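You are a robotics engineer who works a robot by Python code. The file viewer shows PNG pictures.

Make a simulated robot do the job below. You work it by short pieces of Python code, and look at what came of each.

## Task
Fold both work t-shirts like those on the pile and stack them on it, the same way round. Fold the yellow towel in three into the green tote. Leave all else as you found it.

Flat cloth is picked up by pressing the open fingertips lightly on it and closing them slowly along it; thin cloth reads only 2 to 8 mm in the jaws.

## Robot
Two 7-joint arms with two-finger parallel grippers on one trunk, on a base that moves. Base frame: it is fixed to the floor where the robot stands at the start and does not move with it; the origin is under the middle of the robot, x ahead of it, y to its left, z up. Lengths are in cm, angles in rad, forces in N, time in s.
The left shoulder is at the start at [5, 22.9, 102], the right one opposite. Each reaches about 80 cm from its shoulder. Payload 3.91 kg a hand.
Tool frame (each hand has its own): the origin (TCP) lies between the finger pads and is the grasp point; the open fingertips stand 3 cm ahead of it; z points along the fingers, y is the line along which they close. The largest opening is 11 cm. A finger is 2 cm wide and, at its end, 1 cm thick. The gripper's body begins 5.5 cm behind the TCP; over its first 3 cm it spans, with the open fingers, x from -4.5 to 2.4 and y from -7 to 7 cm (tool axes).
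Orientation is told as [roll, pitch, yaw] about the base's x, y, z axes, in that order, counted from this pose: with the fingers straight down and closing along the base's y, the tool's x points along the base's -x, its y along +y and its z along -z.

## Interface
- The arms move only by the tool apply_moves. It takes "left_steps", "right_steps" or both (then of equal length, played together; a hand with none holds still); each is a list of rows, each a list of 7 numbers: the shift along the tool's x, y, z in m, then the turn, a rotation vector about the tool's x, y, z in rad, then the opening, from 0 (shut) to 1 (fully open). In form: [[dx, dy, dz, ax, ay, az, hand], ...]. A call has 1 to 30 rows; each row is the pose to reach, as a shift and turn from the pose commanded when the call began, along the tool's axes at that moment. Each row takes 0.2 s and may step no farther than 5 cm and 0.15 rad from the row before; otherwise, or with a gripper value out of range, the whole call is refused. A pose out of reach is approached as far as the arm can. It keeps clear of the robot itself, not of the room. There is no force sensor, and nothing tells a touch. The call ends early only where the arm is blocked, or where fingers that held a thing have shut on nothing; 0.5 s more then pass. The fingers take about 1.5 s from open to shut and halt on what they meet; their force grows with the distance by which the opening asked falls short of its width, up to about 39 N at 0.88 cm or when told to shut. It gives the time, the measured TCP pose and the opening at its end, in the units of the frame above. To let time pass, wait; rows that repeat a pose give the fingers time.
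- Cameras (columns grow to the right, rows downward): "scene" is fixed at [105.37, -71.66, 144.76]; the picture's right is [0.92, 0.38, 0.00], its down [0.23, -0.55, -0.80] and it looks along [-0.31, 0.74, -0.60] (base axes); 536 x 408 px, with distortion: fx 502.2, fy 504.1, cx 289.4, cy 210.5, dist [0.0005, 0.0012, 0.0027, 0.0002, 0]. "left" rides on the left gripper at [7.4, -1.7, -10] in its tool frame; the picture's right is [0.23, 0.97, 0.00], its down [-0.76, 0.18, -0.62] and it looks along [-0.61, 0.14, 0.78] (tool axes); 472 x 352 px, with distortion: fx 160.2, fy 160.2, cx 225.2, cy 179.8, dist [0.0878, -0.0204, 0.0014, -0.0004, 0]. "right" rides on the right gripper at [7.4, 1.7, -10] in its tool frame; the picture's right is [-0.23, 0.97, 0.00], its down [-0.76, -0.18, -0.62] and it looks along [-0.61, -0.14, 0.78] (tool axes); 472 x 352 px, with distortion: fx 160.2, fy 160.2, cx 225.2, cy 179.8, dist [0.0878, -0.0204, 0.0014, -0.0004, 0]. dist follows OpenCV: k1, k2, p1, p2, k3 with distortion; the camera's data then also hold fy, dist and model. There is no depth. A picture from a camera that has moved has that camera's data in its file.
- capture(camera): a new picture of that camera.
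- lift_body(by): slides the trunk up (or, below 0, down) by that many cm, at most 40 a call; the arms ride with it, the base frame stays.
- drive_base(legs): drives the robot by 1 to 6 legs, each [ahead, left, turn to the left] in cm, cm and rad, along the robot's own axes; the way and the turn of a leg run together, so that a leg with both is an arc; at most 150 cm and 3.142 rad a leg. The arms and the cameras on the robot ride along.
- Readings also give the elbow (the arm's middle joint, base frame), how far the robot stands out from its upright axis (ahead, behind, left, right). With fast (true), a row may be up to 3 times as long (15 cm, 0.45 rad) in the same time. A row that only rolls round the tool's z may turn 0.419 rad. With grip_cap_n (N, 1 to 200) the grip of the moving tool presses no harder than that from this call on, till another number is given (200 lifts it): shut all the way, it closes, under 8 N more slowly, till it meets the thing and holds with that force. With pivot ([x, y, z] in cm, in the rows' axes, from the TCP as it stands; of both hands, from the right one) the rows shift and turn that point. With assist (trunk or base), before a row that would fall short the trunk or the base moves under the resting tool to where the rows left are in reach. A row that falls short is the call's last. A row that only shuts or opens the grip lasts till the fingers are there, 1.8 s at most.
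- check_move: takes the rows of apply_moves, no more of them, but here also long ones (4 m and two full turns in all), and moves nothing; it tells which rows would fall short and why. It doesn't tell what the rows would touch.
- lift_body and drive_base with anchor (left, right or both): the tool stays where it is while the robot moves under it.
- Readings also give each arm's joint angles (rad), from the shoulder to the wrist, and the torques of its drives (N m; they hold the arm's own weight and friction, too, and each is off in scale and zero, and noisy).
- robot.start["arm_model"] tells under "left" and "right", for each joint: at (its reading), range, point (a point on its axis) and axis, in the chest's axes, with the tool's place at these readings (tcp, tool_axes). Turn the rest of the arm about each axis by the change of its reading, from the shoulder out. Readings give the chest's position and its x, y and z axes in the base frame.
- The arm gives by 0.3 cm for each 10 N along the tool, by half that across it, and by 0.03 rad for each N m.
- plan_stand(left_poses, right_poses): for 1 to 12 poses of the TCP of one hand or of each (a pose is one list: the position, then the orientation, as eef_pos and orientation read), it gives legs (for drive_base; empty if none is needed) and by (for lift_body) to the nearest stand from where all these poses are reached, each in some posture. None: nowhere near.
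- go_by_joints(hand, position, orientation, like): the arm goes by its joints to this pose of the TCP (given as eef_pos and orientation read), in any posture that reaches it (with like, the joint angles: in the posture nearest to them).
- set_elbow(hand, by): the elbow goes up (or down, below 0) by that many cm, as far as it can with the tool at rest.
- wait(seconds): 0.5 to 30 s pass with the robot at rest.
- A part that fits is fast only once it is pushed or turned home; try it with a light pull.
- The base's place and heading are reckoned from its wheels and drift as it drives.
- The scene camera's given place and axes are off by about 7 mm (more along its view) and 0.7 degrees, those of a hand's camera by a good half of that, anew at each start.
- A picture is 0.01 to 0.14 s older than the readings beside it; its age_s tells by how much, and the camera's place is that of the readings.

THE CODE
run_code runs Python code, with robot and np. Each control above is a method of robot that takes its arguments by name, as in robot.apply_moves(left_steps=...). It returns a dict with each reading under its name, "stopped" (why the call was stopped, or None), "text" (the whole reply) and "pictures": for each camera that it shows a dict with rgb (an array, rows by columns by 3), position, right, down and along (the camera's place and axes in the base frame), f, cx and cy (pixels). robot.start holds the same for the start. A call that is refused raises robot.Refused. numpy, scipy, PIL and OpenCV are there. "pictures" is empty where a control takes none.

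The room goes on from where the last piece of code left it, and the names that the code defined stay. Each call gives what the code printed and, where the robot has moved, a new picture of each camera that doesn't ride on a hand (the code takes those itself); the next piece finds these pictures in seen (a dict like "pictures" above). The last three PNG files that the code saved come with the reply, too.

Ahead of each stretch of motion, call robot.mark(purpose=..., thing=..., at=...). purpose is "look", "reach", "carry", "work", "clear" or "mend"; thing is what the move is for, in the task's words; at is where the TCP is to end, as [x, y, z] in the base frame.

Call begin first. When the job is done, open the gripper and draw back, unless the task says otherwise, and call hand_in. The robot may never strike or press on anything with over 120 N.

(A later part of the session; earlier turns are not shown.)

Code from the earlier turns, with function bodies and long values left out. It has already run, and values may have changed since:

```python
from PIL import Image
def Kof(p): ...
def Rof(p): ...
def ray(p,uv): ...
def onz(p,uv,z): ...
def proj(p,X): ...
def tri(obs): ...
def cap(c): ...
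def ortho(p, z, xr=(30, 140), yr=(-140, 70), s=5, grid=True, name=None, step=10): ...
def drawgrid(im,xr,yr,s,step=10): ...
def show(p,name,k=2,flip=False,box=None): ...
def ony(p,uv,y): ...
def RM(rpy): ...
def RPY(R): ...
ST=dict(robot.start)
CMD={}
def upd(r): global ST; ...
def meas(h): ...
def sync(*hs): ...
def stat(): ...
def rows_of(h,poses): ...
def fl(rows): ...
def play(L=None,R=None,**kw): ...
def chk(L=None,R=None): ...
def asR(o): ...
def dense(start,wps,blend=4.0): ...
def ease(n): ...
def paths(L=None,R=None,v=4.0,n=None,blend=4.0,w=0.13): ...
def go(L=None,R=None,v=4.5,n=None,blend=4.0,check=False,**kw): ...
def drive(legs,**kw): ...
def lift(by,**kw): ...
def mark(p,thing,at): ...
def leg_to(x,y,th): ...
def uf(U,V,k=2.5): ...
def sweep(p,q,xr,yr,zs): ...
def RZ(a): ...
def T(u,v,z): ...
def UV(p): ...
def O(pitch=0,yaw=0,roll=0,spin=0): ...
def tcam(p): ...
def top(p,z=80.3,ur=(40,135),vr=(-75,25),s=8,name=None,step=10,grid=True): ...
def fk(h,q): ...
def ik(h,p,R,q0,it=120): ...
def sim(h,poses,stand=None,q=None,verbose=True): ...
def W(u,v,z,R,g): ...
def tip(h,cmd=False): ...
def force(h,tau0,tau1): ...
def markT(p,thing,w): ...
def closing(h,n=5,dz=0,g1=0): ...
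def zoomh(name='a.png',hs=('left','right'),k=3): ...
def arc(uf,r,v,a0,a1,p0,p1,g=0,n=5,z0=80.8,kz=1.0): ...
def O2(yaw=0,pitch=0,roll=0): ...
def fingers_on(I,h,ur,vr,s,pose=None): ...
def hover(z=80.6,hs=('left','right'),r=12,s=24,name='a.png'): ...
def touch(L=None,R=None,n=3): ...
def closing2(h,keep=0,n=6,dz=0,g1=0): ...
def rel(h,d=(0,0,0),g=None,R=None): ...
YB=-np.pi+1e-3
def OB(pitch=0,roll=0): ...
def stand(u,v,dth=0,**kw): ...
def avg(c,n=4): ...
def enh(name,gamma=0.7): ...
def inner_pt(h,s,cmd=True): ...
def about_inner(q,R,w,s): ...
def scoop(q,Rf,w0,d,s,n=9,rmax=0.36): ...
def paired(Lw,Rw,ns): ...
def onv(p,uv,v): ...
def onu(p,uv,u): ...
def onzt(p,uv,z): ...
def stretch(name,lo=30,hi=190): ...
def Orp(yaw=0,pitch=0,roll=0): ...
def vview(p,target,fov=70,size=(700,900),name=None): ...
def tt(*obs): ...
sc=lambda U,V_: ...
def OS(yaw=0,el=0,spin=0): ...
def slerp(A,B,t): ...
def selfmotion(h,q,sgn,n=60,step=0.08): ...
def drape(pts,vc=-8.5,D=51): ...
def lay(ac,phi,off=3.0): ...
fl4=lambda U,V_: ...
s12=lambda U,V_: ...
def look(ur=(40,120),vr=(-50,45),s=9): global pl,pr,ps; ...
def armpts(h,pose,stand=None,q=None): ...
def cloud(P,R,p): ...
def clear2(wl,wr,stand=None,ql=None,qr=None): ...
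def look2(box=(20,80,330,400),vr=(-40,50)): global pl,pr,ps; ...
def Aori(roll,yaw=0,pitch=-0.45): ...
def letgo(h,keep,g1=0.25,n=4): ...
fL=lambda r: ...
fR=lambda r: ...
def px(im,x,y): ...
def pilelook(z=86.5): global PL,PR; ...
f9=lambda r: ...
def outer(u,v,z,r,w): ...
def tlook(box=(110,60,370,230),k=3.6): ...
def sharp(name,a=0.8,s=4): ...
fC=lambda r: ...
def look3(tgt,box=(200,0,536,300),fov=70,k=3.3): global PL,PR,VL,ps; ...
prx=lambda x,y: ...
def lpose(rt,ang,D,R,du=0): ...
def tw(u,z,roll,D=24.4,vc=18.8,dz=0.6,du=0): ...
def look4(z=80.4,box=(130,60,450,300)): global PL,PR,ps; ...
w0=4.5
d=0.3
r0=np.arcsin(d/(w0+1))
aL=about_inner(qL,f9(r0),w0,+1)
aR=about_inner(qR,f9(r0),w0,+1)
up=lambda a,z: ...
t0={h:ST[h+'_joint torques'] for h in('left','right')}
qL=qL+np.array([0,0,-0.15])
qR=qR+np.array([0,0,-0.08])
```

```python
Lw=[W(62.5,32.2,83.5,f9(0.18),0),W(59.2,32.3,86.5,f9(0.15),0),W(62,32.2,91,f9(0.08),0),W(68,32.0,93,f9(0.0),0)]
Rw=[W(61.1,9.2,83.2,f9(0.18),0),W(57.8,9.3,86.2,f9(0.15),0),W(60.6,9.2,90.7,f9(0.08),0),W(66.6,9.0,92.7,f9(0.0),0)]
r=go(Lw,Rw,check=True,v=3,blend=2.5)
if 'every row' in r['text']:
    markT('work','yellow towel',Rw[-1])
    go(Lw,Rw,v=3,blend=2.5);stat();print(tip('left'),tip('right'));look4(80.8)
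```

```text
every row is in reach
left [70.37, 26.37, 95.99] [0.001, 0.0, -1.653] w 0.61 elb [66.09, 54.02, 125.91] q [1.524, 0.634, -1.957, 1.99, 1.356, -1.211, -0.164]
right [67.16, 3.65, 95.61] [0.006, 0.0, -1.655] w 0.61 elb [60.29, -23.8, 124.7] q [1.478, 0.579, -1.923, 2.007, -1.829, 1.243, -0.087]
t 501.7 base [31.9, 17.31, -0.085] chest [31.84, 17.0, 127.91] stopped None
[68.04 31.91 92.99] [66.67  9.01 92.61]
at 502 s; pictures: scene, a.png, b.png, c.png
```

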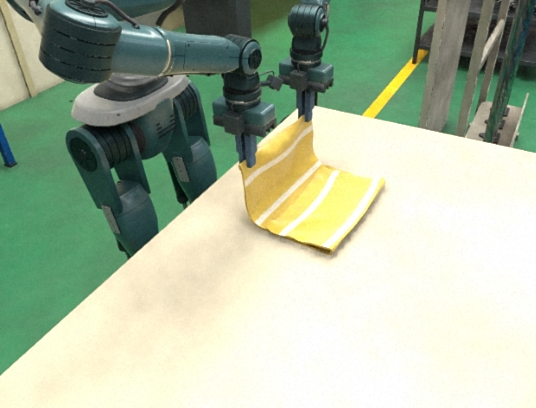

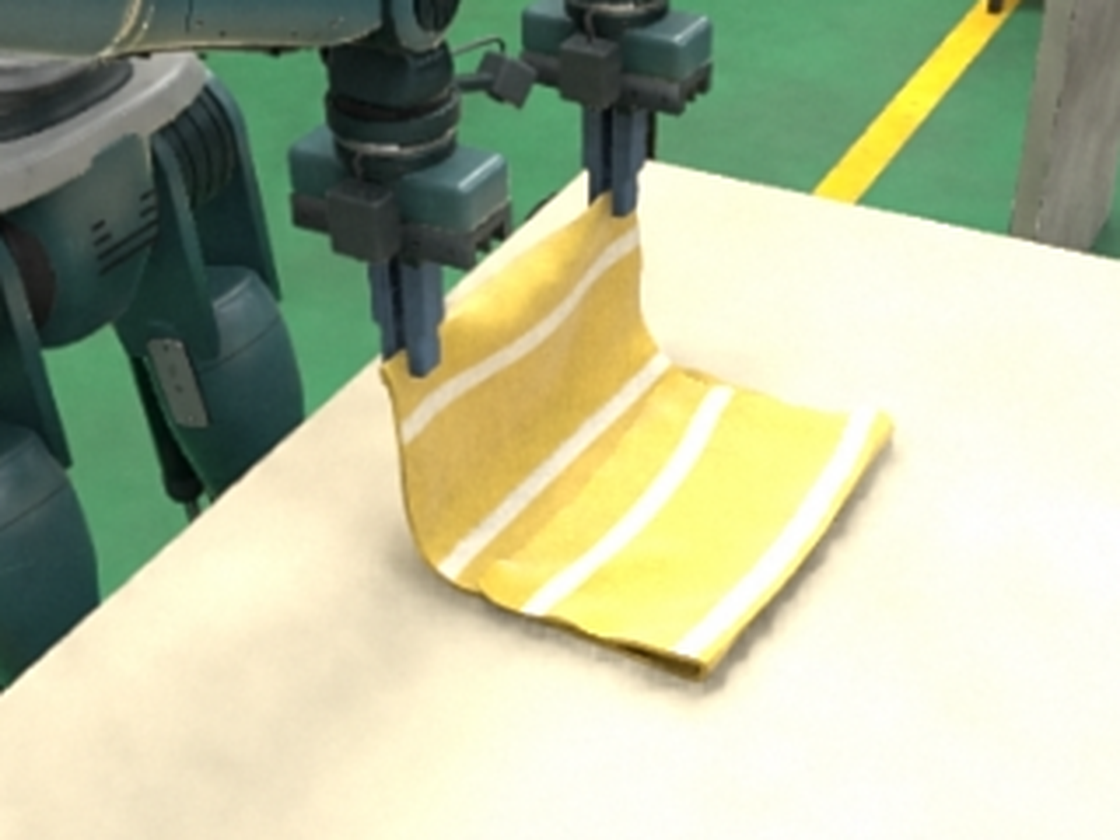

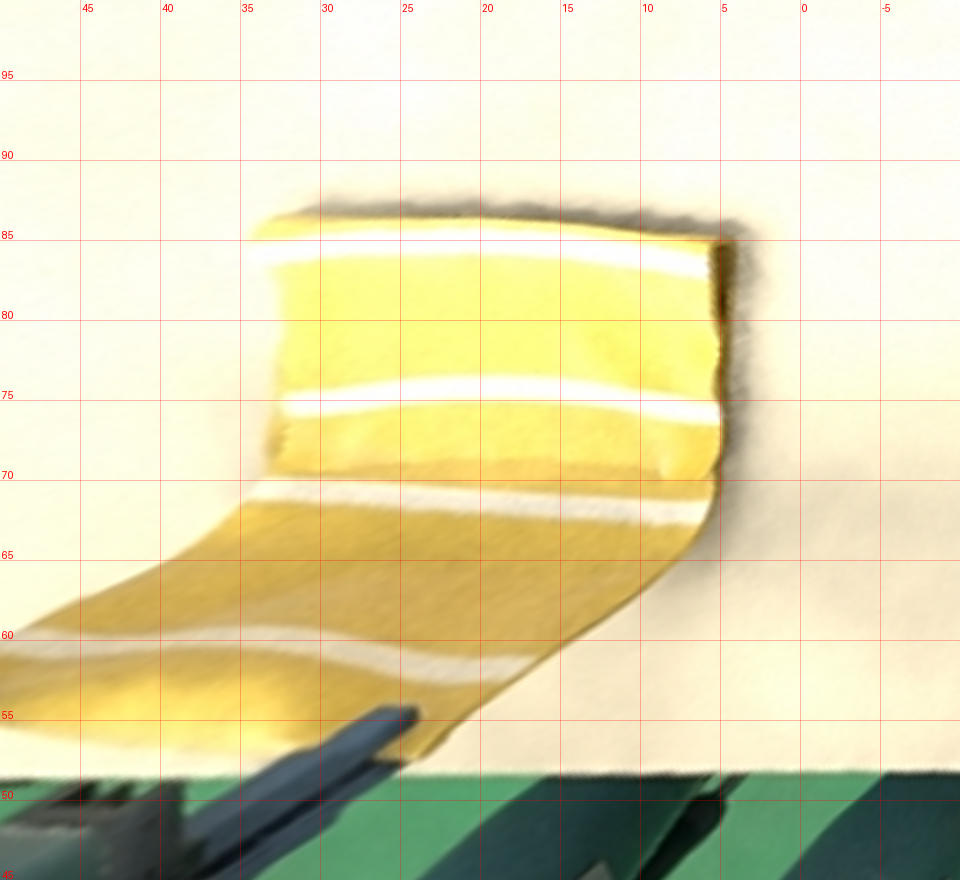

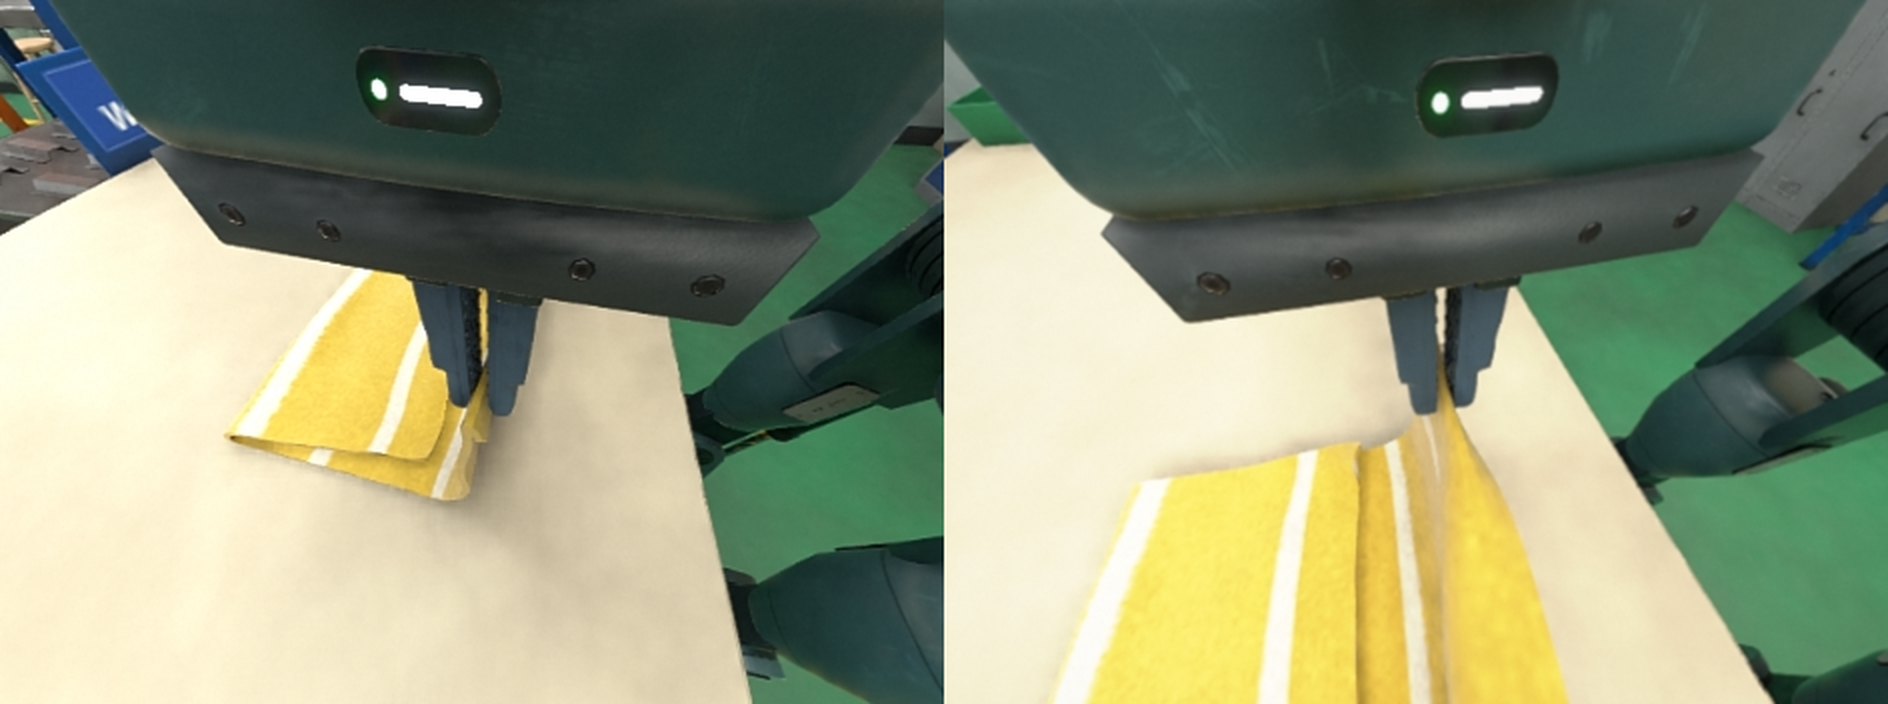

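```python
Lw=[W(74,31.8,93,f9(-0.08),0),W(80,31.6,89.8,f9(-0.17),0),W(83,31.4,86.5,f9(-0.22),0),W(84.1,31.3,83.9,f9(-0.25),0)]
Rw=[W(72.6,8.8,92.7,f9(-0.08),0),W(78.6,8.6,89.5,f9(-0.17),0),W(81.6,8.4,86.2,f9(-0.22),0),W(82.7,8.3,83.6,f9(-0.25),0)]
r=go(Lw,Rw,check=True,v=3,blend=2.5)
if 'every row' in r['text']:
    markT('work','yellow towel',Rw[-1])
    go(Lw,Rw,v=3,blend=2.5);stat();print(tip('left'),tip('right'));look4(81.3)
```

```text
every row is in reach
left [87.08, 24.35, 86.75] [-0.248, 0.003, -1.648] w 0.61 elb [67.91, 37.59, 117.39] q [1.241, 0.082, -1.82, 0.562, 1.745, -1.367, -1.091]
right [83.91, 1.63, 86.51] [-0.248, -0.002, -1.649] w 0.61 elb [63.8, -10.4, 117.41] q [1.237, 0.12, -1.806, 0.679, -1.433, 1.353, -1.021]
t 504.7 base [31.9, 17.31, -0.085] chest [31.84, 17.01, 127.92] stopped None
[84.12 31.24 83.84] [82.77  8.32 83.6 ]
at 505 s; pictures: scene, a.png, b.png, c.png
```

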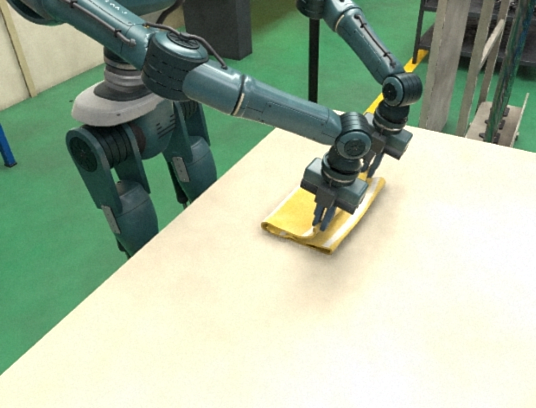

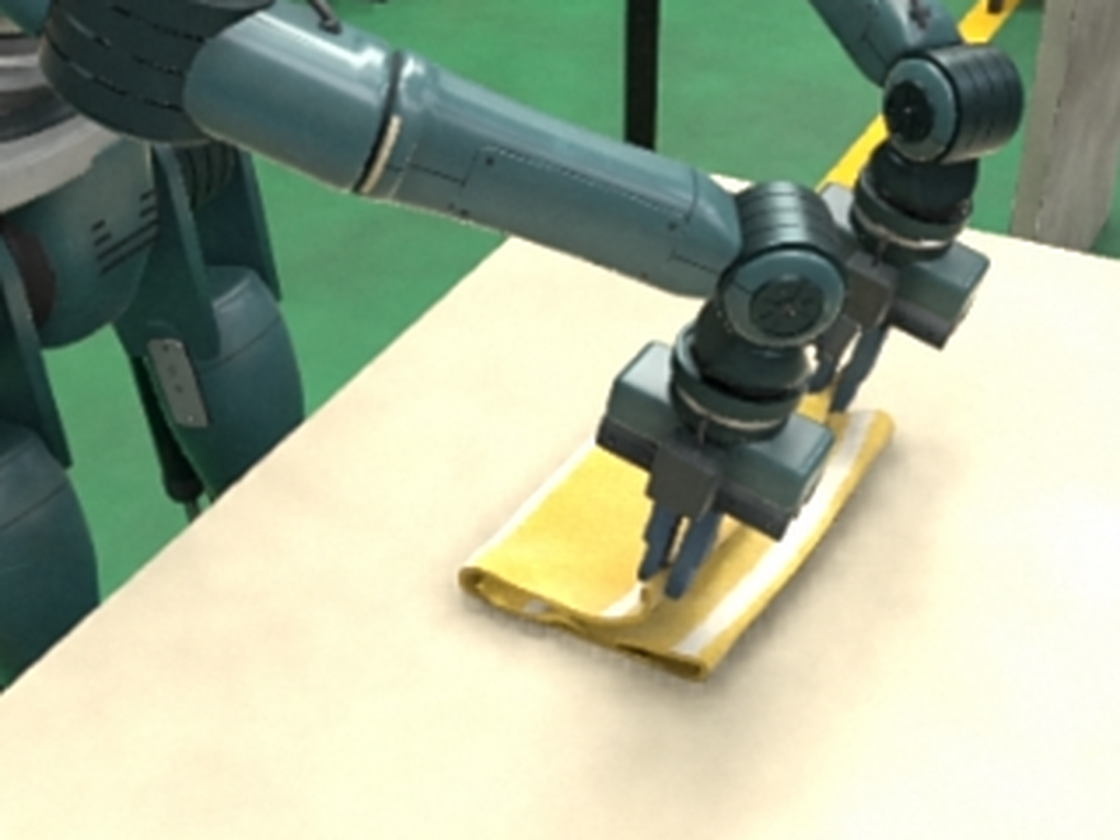

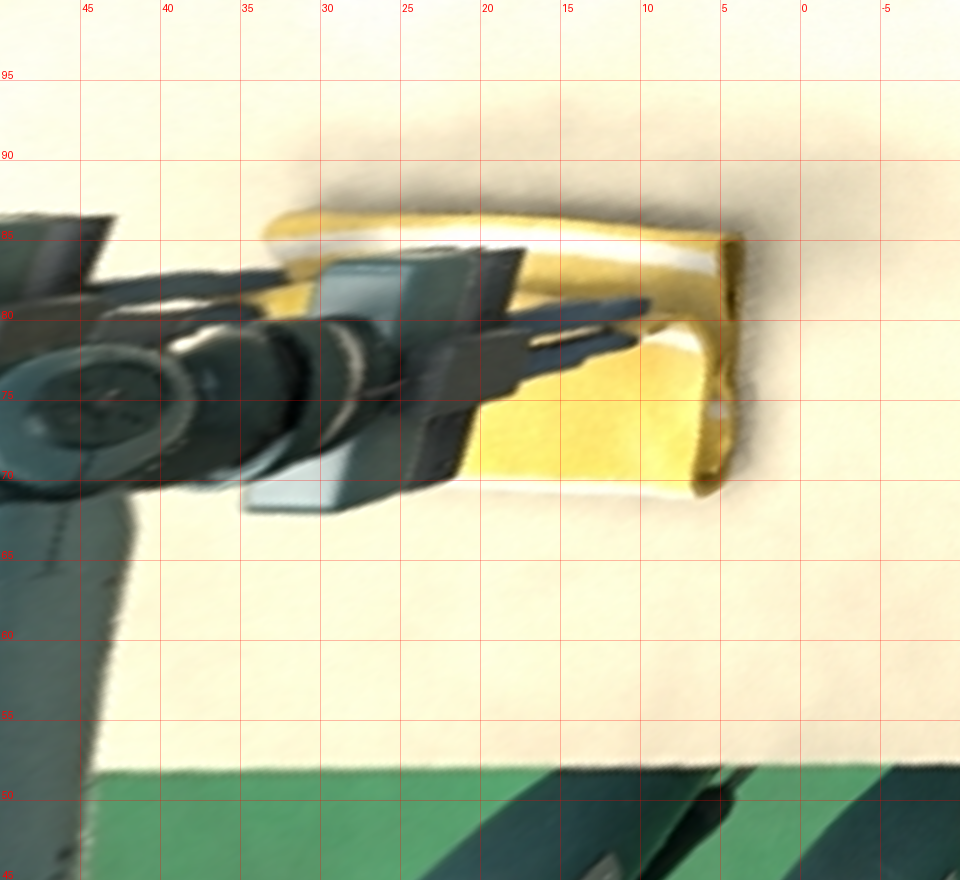

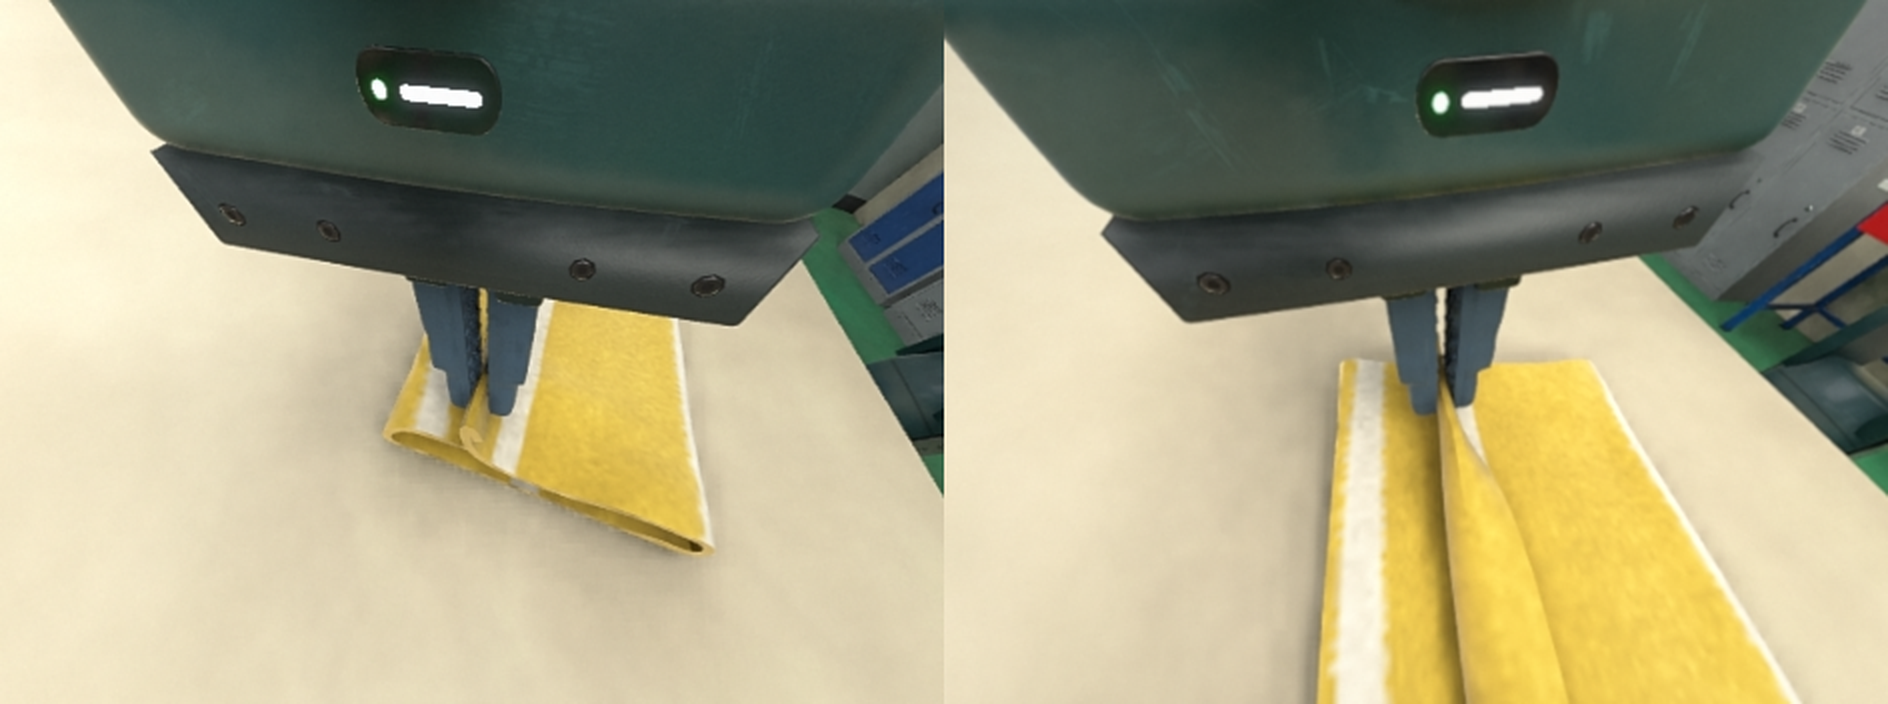

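```python
mark('clear','yellow towel',CMD['right'][0])
play(L=letgo('left',-1,0.22,n=5),R=letgo('right',-1,0.22,n=5));stat();print(tip('left'),tip('right'));look4(81.5)
```

```text
left [88.23, 24.23, 86.45] [-0.251, -0.002, -1.647] w 2.38 elb [67.1, 33.8, 116.59] q [1.208, -0.04, -1.799, 0.293, 1.758, -1.4, -1.236]
right [85.03, 1.53, 86.21] [-0.248, 0.0, -1.649] w 2.47 elb [63.88, -8.2, 116.91] q [1.22, 0.049, -1.796, 0.518, -1.422, 1.37, -1.108]
t 505.8 base [31.9, 17.3, -0.085] chest [31.84, 16.99, 127.92] stopped None
[85.27 31.19 83.54] [83.9   8.32 83.3 ]
at 506 s; pictures: scene, a.png, b.png, c.png
```

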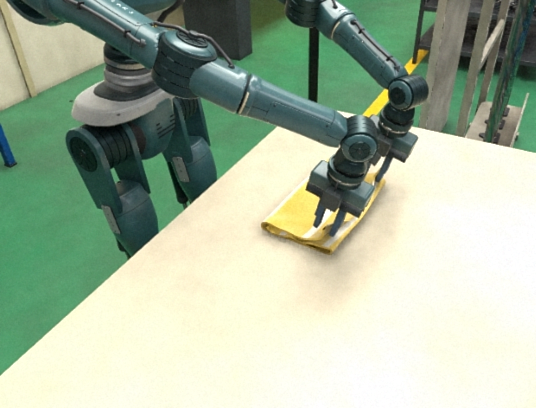

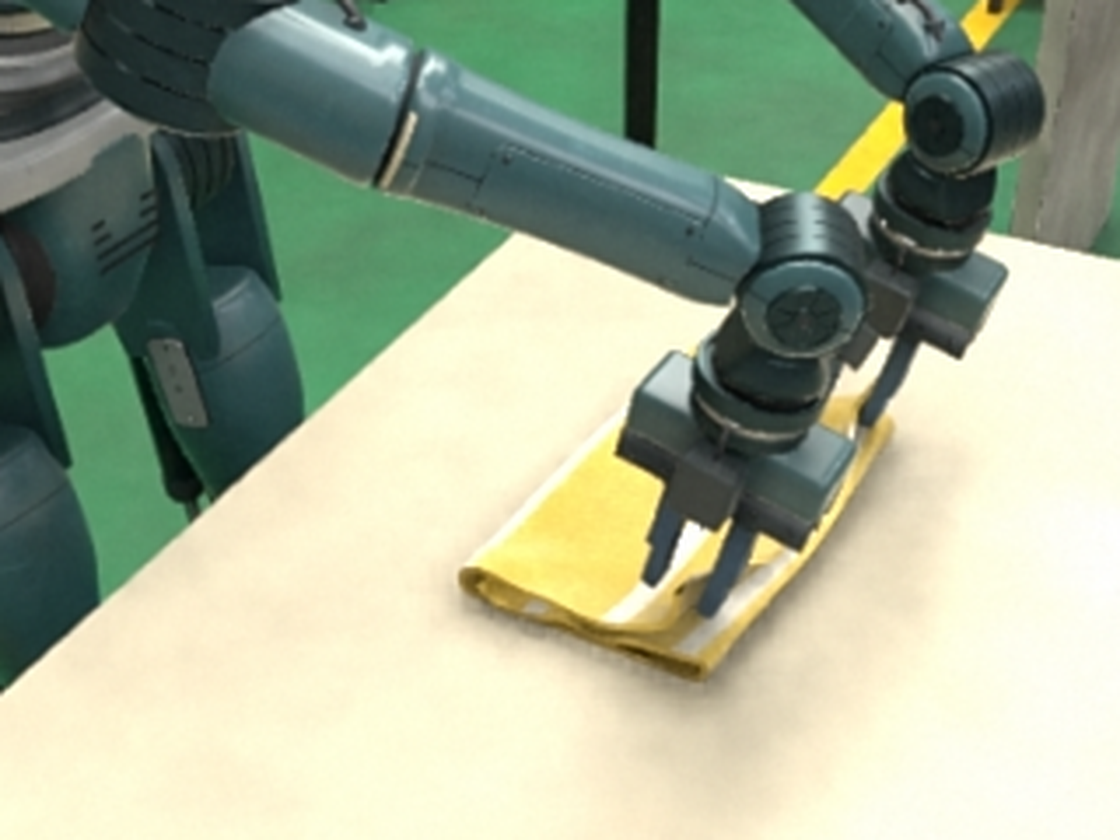

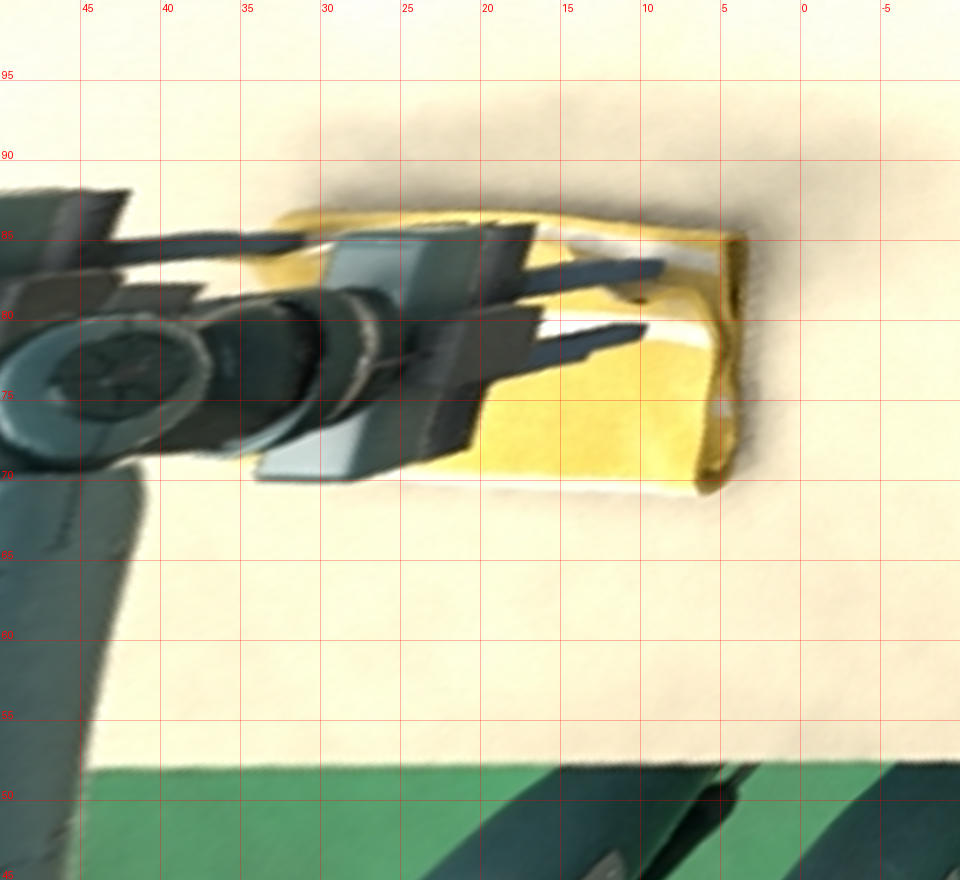

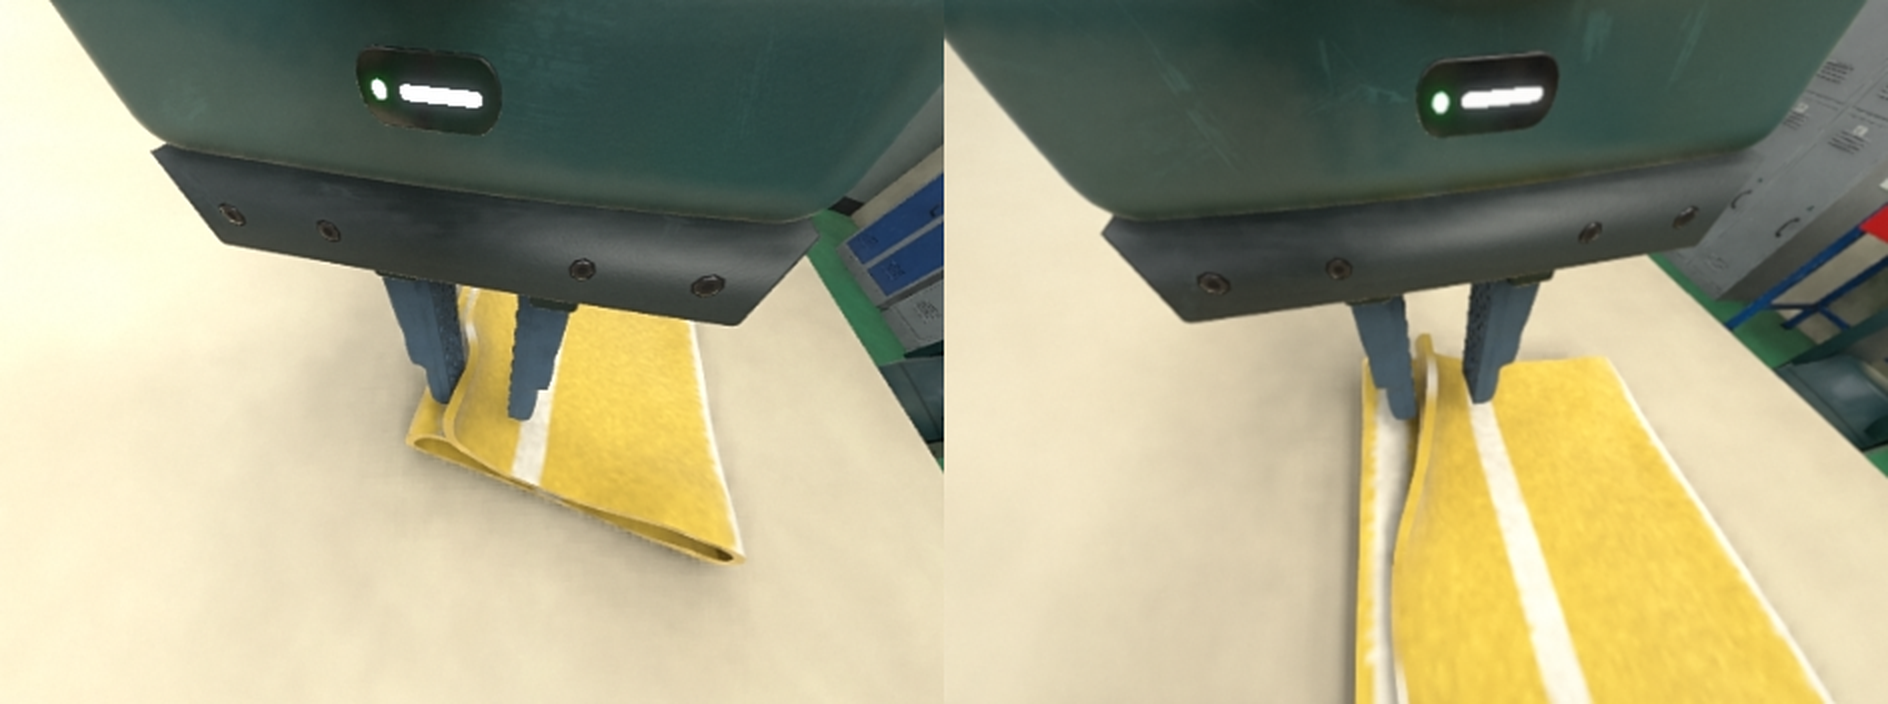

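```python
print(YB)
for pit in(0.65,0.75,0.85):
    print('pitch',pit)
    wl=W(79.5,30.5,80.8,OB(pit),0);wr=W(78.2,8.5,80.6,OB(pit),0)
    ql,qr=clear2(wl,wr)
    for st in[(34,-82,0,118),(34,-82,0,112),(34,-82,0,106)]:
        out=[]
        for ut in(110,112,114):
            wl=W(ut,-71,81.3,OB(pit),0);wr=W(ut,-93,81.3,OB(pit),0)
            out.append('%d: %.1f %.1f'%(ut,sim('left',[wl],st,q=ql,verbose=False),sim('right',[wr],st,q=qr,verbose=False)))
        print(st,out)
am=robot.start['arm_model']
print([ (j['range']) for j in am['left']['joints']] if 'joints' in am['left'] else am['left'])
```

```text
-3.1405926535897932
pitch 0.65
err 0.0 0.0 clear 6.1 Lq [ 1.39  0.3  -2.39  1.65  0.37 -0.95 -0.97] Lelb [ 64.7  50.2 120.9] Rq [ 1.28  0.39 -2.25  1.68 -2.82  1.02  2.04] Relb [ 63.  -13.7 118.3]
(34, -82, 0, 118) ['110: 0.7 0.7', '112: 2.7 2.6', '114: 4.5 4.5']
(34, -82, 0, 112) ['110: 0.0 0.0', '112: 1.0 1.0', '114: 3.0 2.9']
(34, -82, 0, 106) ['110: 0.0 0.0', '112: 0.1 0.1', '114: 3.1 1.9']
pitch 0.75
err 0.0 0.9 clear 6.1 Lq [ 1.37  0.26 -2.45  1.66  0.25 -1.03 -0.83] Lelb [ 64.9  49.1 120.5] Rq [ 1.42  0.18 -2.53  1.68 -2.82  1.04  2.38] Relb [ 65.4  -8.1 121.7]
(34, -82, 0, 118) ['110: 0.0 0.0', '112: 1.5 1.5', '114: 3.7 4.0']
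(34, -82, 0, 112) ['110: 0.0 0.0', '112: 0.0 0.0', '114: 2.2 2.2']
(34, -82, 0, 106) ['110: 0.0 0.0', '112: 0.0 0.0', '114: 0.6 0.6']
pitch 0.85
err 0.0 2.5 clear 6.1 Lq [ 1.36  0.21 -2.52  1.65  0.15 -1.13 -0.7 ] Lelb [ 65.   47.7 119.9] Rq [ 1.39  0.14 -2.53  1.66 -2.82  1.14  2.41] Relb [ 65.4  -6.7 120.8]
(34, -82, 0, 118) ['110: 0.0 0.0', '112: 0.7 0.7', '114: 3.0 3.0']
(34, -82, 0, 112) ['110: 0.0 0.0', '112: 0.0 0.0', '114: 0.7 0.7']
(34, -82, 0, 106) ['110: 0.0 0.0', '112: 0.0 0.0', '114: 0.0 0.0']
{'at': [2.10242, 0.62483, -1.73782, 1.62944, 2.00364, -1.68896, 0.99711], 'range': [[-1.15192, 2.96706], [-0.40143, 2.56563], [-2.56563, 2.56563], [0.03491, 2.51327], [-2.86234, 2.86234], [-2.00713, 2.00713], [-3.00197, 3.00197]], 'point': [[5.0, 16.46, 0.0], [5.0, 22.9, 0.0], [11.5, 28.34, 3.82], [27.84, 39.44, 13.04], [34.48, 32.52, 15.08], [45.49, 15.53, 17.62], [45.52, 15.51, 12.12]], 'axis': [[0.0, -1.0, 0.0], [-0.5069, 0.0, 0.862], [-0.6991, -0.585, -0.4111], [0.4159, 0.1349, -0.8993], [-0.5395, 0.8327, -0.1246], [-0.839, -0.5441, -0.0032], [-0.0064, 0.004, 1.0]], 'slides': [False, False, False, False, False, False, False], 'tcp': [45.61, 15.45, -1.38], 'tool_axes': [[-1.0, -0.0016, -0.0063], [-0.0015, 1.0, -0.004], [0.0064, -0.004, -1.0]]}
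at 506 s; pictures: none, as the robot has not moved
```

```python
pit=0.7
Lw=[W(88.5,31.2,83.5,f9(-0.05),0.22),W(89.8,31.2,84.6,f9(0.05),0.24),W(87,31.8,93,slerp(f9(0.05),OB(pit),0.35),0.4),W(80,32,103,OB(pit),0.52)]
Rw=[W(87.1,8.3,83.3,f9(-0.05),0.22),W(88.4,8.3,84.4,f9(0.05),0.24),W(85.6,7.3,93,slerp(f9(0.05),OB(pit),0.35),0.4),W(78.7,6.8,103,OB(pit),0.52)]
r=go(Lw,Rw,check=True,blend=2)
PP=paths(Lw,Rw,4.5,None,2);print(len(PP['L']))
ql=qr=None
for i in range(1,len(PP['L']),3): ql,qr=clear2(PP['L'][i],PP['R'][i],ql=ql,qr=qr)
st=(30.4,19.4,0,112)
for z in (87,80.7): ql,qr=clear2(W(80,31.5,z,OB(pit),0),W(78.7,7.5,z,OB(pit),0),st,ql,qr)
for z in (96,): ql,qr=clear2(W(80,30.5,z,OB(pit),0),W(80,8.5,z,OB(pit),0),st,ql,qr)
st=(34,-82,0,112)
for u,z in ((95,96),(111,94),(112,86),(112,81.3)): ql,qr=clear2(W(u,-71,z,OB(pit),0),W(u,-93,z,OB(pit),0),st,ql,qr)
```

```text
every row is in reach
19
err 0.0 0.0 clear 7.5 Lq [ 1.24  0.06 -1.83  0.5   1.71 -1.26 -1.12] Lelb [ 64.7  42.  117.4] Rq [ 1.24  0.1  -1.82  0.64 -1.48  1.25 -1.03] Relb [ 64.5  -4.8 117.5]
err 0.0 0.0 clear 7.8 Lq [ 1.36  0.21 -1.91  0.9   1.55 -1.09 -0.92] Lelb [ 65.3  46.9 120.7] Rq [ 1.34  0.27 -1.87  1.01 -1.62  1.06 -0.68] Relb [ 64.7 -10.1 120.4]
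err 0.0 0.0 clear 8.9 Lq [ 1.52  0.32 -2.01  1.29  1.38 -1.1  -0.92] Lelb [ 65.4  50.4 125.7] Rq [ 1.45  0.49 -1.88  1.41 -1.76  0.98 -0.12] Relb [ 63.3 -16.4 123.9]
err 0.0 0.0 clear 10.1 Lq [ 1.67  0.4  -2.1   1.62  1.18 -1.11 -0.98] Lelb [ 64.7  52.8 129.8] Rq [ 1.5   0.64 -1.87  1.74 -2.04  0.97  0.52] Relb [ 61.2 -20.4 125.6]
err 0.0 0.0 clear 10.5 Lq [ 1.79  0.46 -2.17  1.88  0.98 -1.11 -1.07] Lelb [ 63.6  54.6 133. ] Rq [ 1.49  0.71 -1.82  1.97 -2.3   1.11  1.07] Relb [ 59.9 -22.3 125.5]
err 0.0 0.0 clear 9.4 Lq [ 1.88  0.51 -2.23  2.06  0.84 -1.1  -1.17] Lelb [ 62.3  56.1 135.2] Rq [ 1.47  0.73 -1.76  2.12 -2.45  1.29  1.44] Relb [ 59.5 -22.7 125. ]
err 0.0 0.0 clear 8.1 Lq [ 1.92  0.52 -2.25  2.12  0.77 -1.09 -1.22] Lelb [ 61.9  56.4 120.2] Rq [ 1.45  0.7  -1.74  2.16 -2.49  1.41  1.61] Relb [ 60.2 -21.9 108.7]
err 0.0 0.0 clear 8.1 Lq [ 1.76  0.47 -2.3   2.04  0.6  -1.08 -1.13] Lelb [ 63.4  55.2 115.9] Rq [ 1.33  0.67 -1.82  2.08 -2.66  1.33  1.66] Relb [ 60.1 -21.2 105.5]
err 0.0 0.0 clear 6.0 Lq [ 2.14  0.54 -2.16  2.15  1.08 -1.11 -1.38] Lelb [ 59.2  56.7 125.9] Rq [ 1.63  0.67 -1.6   2.14 -2.23  1.49  1.51] Relb [ 60.9 -21.2 113.4]
err 0.0 0.0 clear 6.0 Lq [ 2.03  0.43 -2.16  1.69  1.21 -0.94 -1.69] Lelb [ 65.4 -47.7 123.8] Rq [ 1.61  0.55 -1.6   1.69 -2.19  1.29  1.24] Relb [  66.4 -119.4  113.1]
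err 0.0 0.0 clear 6.0 Lq [ 1.7   0.08 -2.03  0.66  1.57 -0.82 -2.43] Lelb [ 69.9 -58.3 115. ] Rq [ 1.54  0.12 -1.55  0.66 -2.01  0.97  0.66] Relb [  70.  -106.6  111.2]
err 0.0 0.0 clear 6.0 Lq [ 1.5  -0.03 -2.02  0.37  1.59 -0.71 -2.56] Lelb [ 69.8 -62.  108.8] Rq [ 1.41 -0.02 -1.55  0.37 -2.    0.8   0.55] Relb [  69.6 -102.4  107.2]
err 0.4 0.4 clear 6.0 Lq [ 1.36 -0.14 -1.97  0.13  1.63 -0.65 -2.71] Lelb [ 68.7 -65.1 105. ] Rq [ 1.33 -0.13 -1.52  0.13 -1.96  0.68  0.42] Relb [ 68.7 -98.9 105. ]
at 506 s; pictures: scene
```

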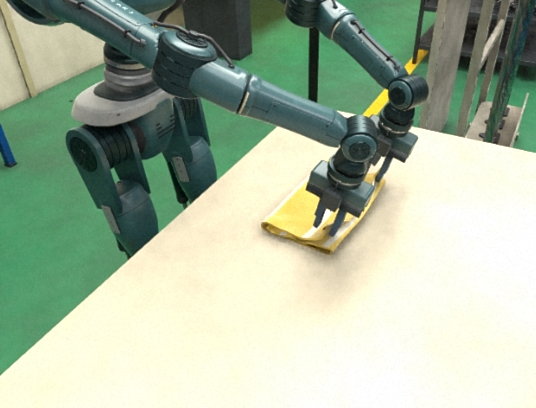

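```python
markT('clear','yellow towel',Rw[1])
go(Lw[:2],Rw[:2],v=2.5,blend=1.5);print(tip('left'),tip('right'));look4(81.5)
```

```text
[89.83 31.15 84.53] [88.43  8.34 84.41]
at 507 s; pictures: scene, a.png, b.png, c.png
```

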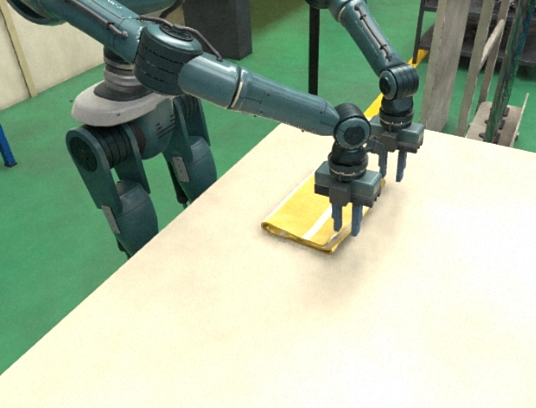

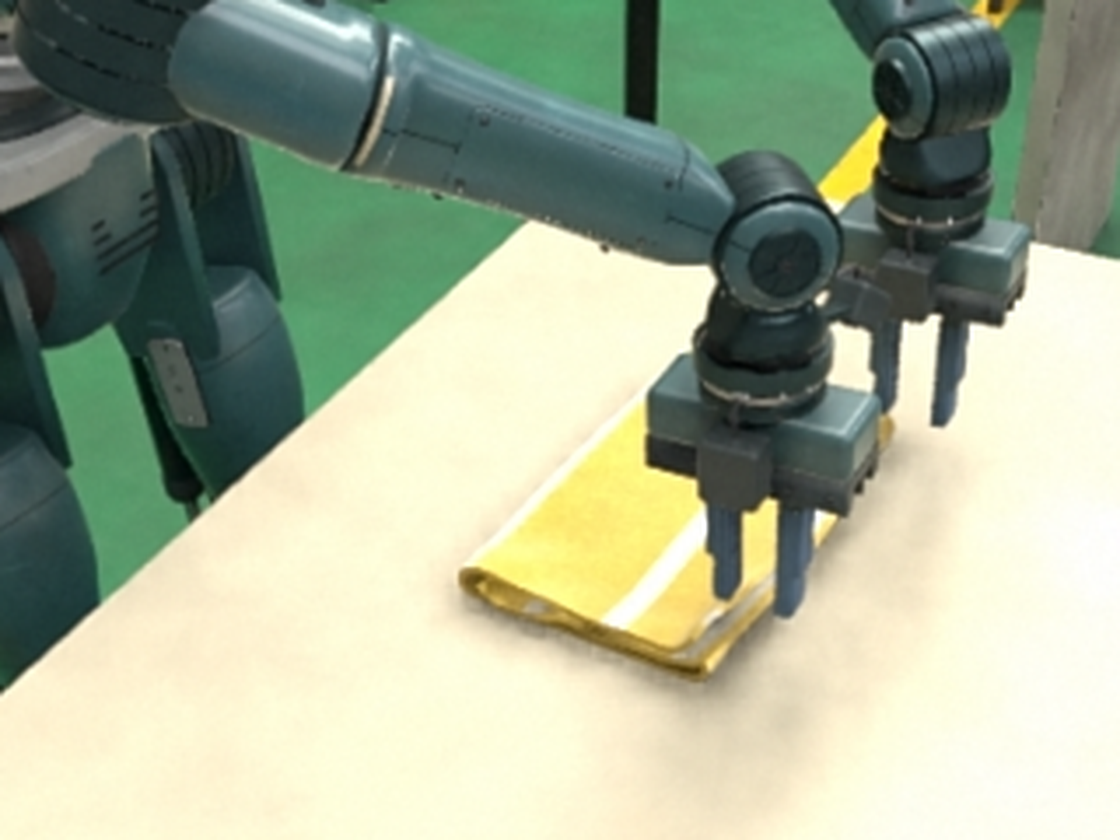

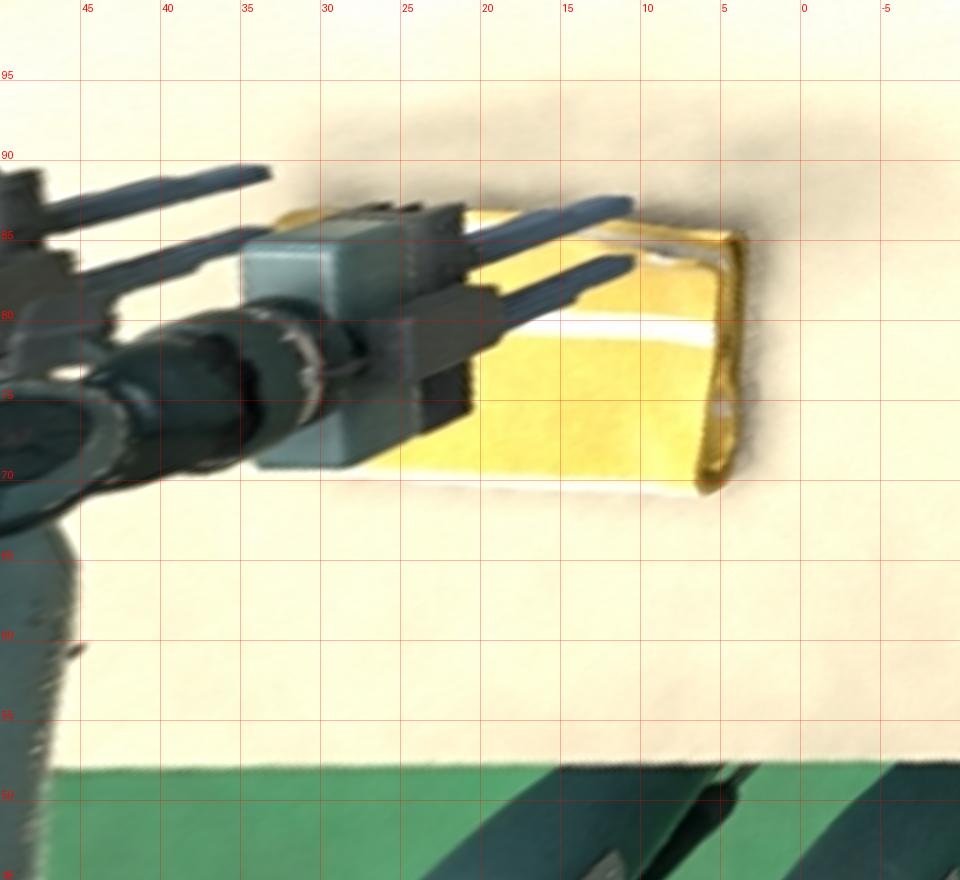

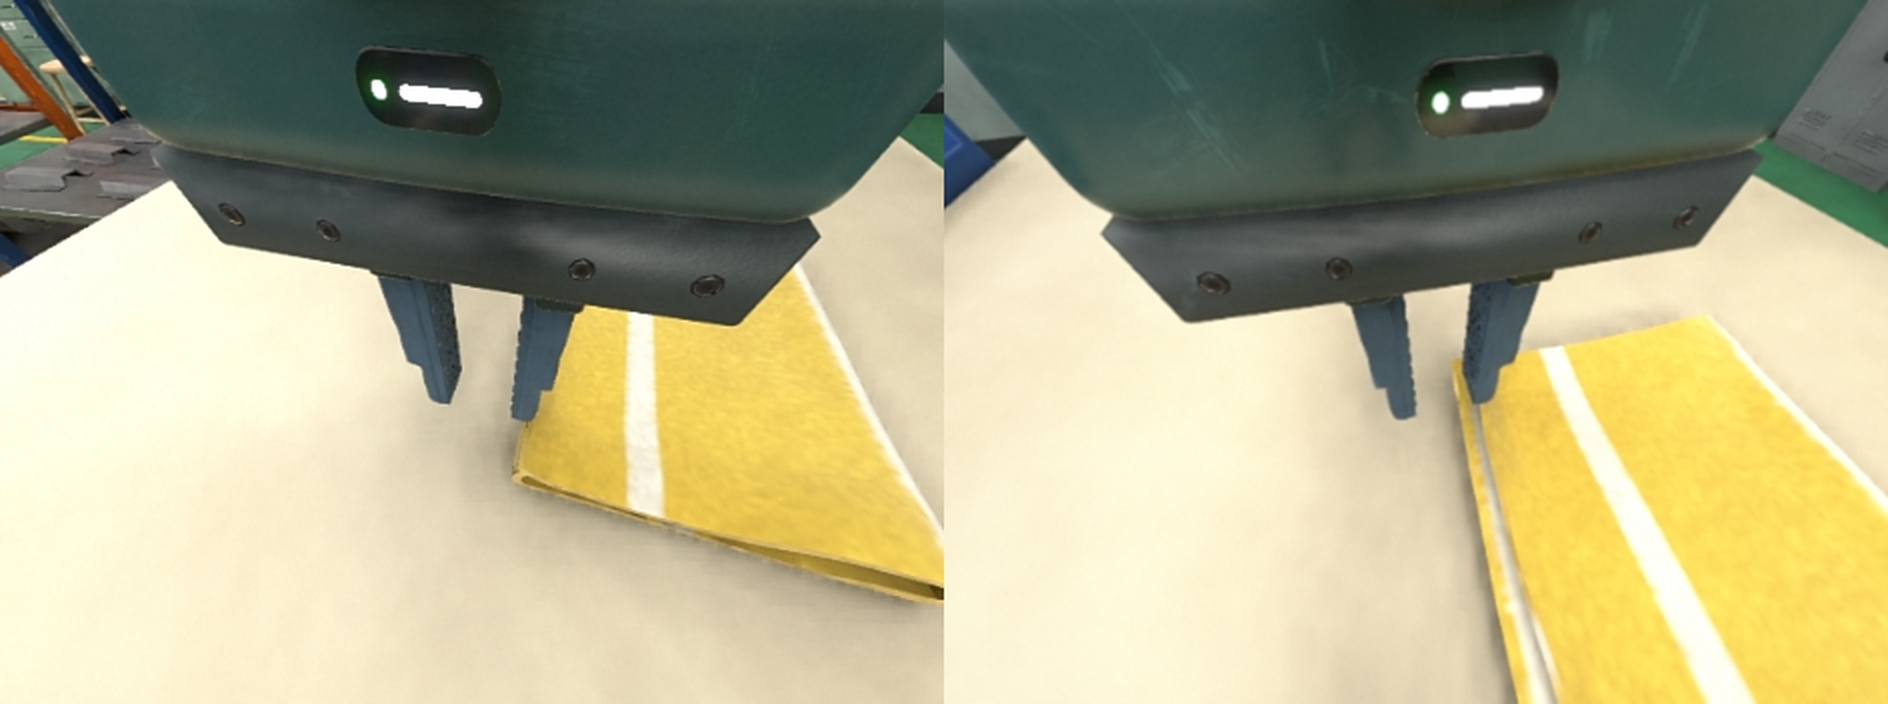

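```python
pit=0.75
Lw=[W(87,32.2,93,slerp(f9(0.05),OB(pit),0.35),0.38),W(80.5,33.1,104,OB(pit),0.48)]
Rw=[W(85.6,7.3,93,slerp(f9(0.05),OB(pit),0.35),0.38),W(79,6.6,104,OB(pit),0.48)]
r=go(Lw,Rw,check=True)
if 'every row' in r['text']:
    mark('reach','yellow towel',Rw[-1][0]-np.array([0,0,18]))
    go(Lw,Rw)
    ps=avg('scene',4);top(ps,81.5,(60,100),(-5,45),18,'b.png',step=5)
    lift(-18);stat();print(tip('left'),tip('right'))
    P=hover(81.0,name='d.png',r=11,s=32)
    Image.fromarray(np.hstack([P['left']['rgb'],P['right']['rgb']])).resize((1888,704),Image.LANCZOS).save('c.png')
```

```text
every row is in reach
left [80.84, 26.65, 88.24] [0.002, 0.752, 3.063] w 5.38 elb [65.4, 53.99, 116.61] q [1.866, 0.621, -2.19, 2.155, 0.693, -1.148, -1.278]
right [77.28, 0.44, 88.24] [-0.002, 0.751, 3.063] w 5.17 elb [57.3, -27.51, 106.71] q [1.447, 0.733, -1.728, 2.192, -2.548, 1.403, 1.599]
t 513.6 base [31.9, 17.31, -0.085] chest [31.82, 17.01, 110.07] stopped None
[80.5  33.02 86.05] [79.04  6.62 86.05]
at 514 s; pictures: scene, b.png, d.png, c.png
```

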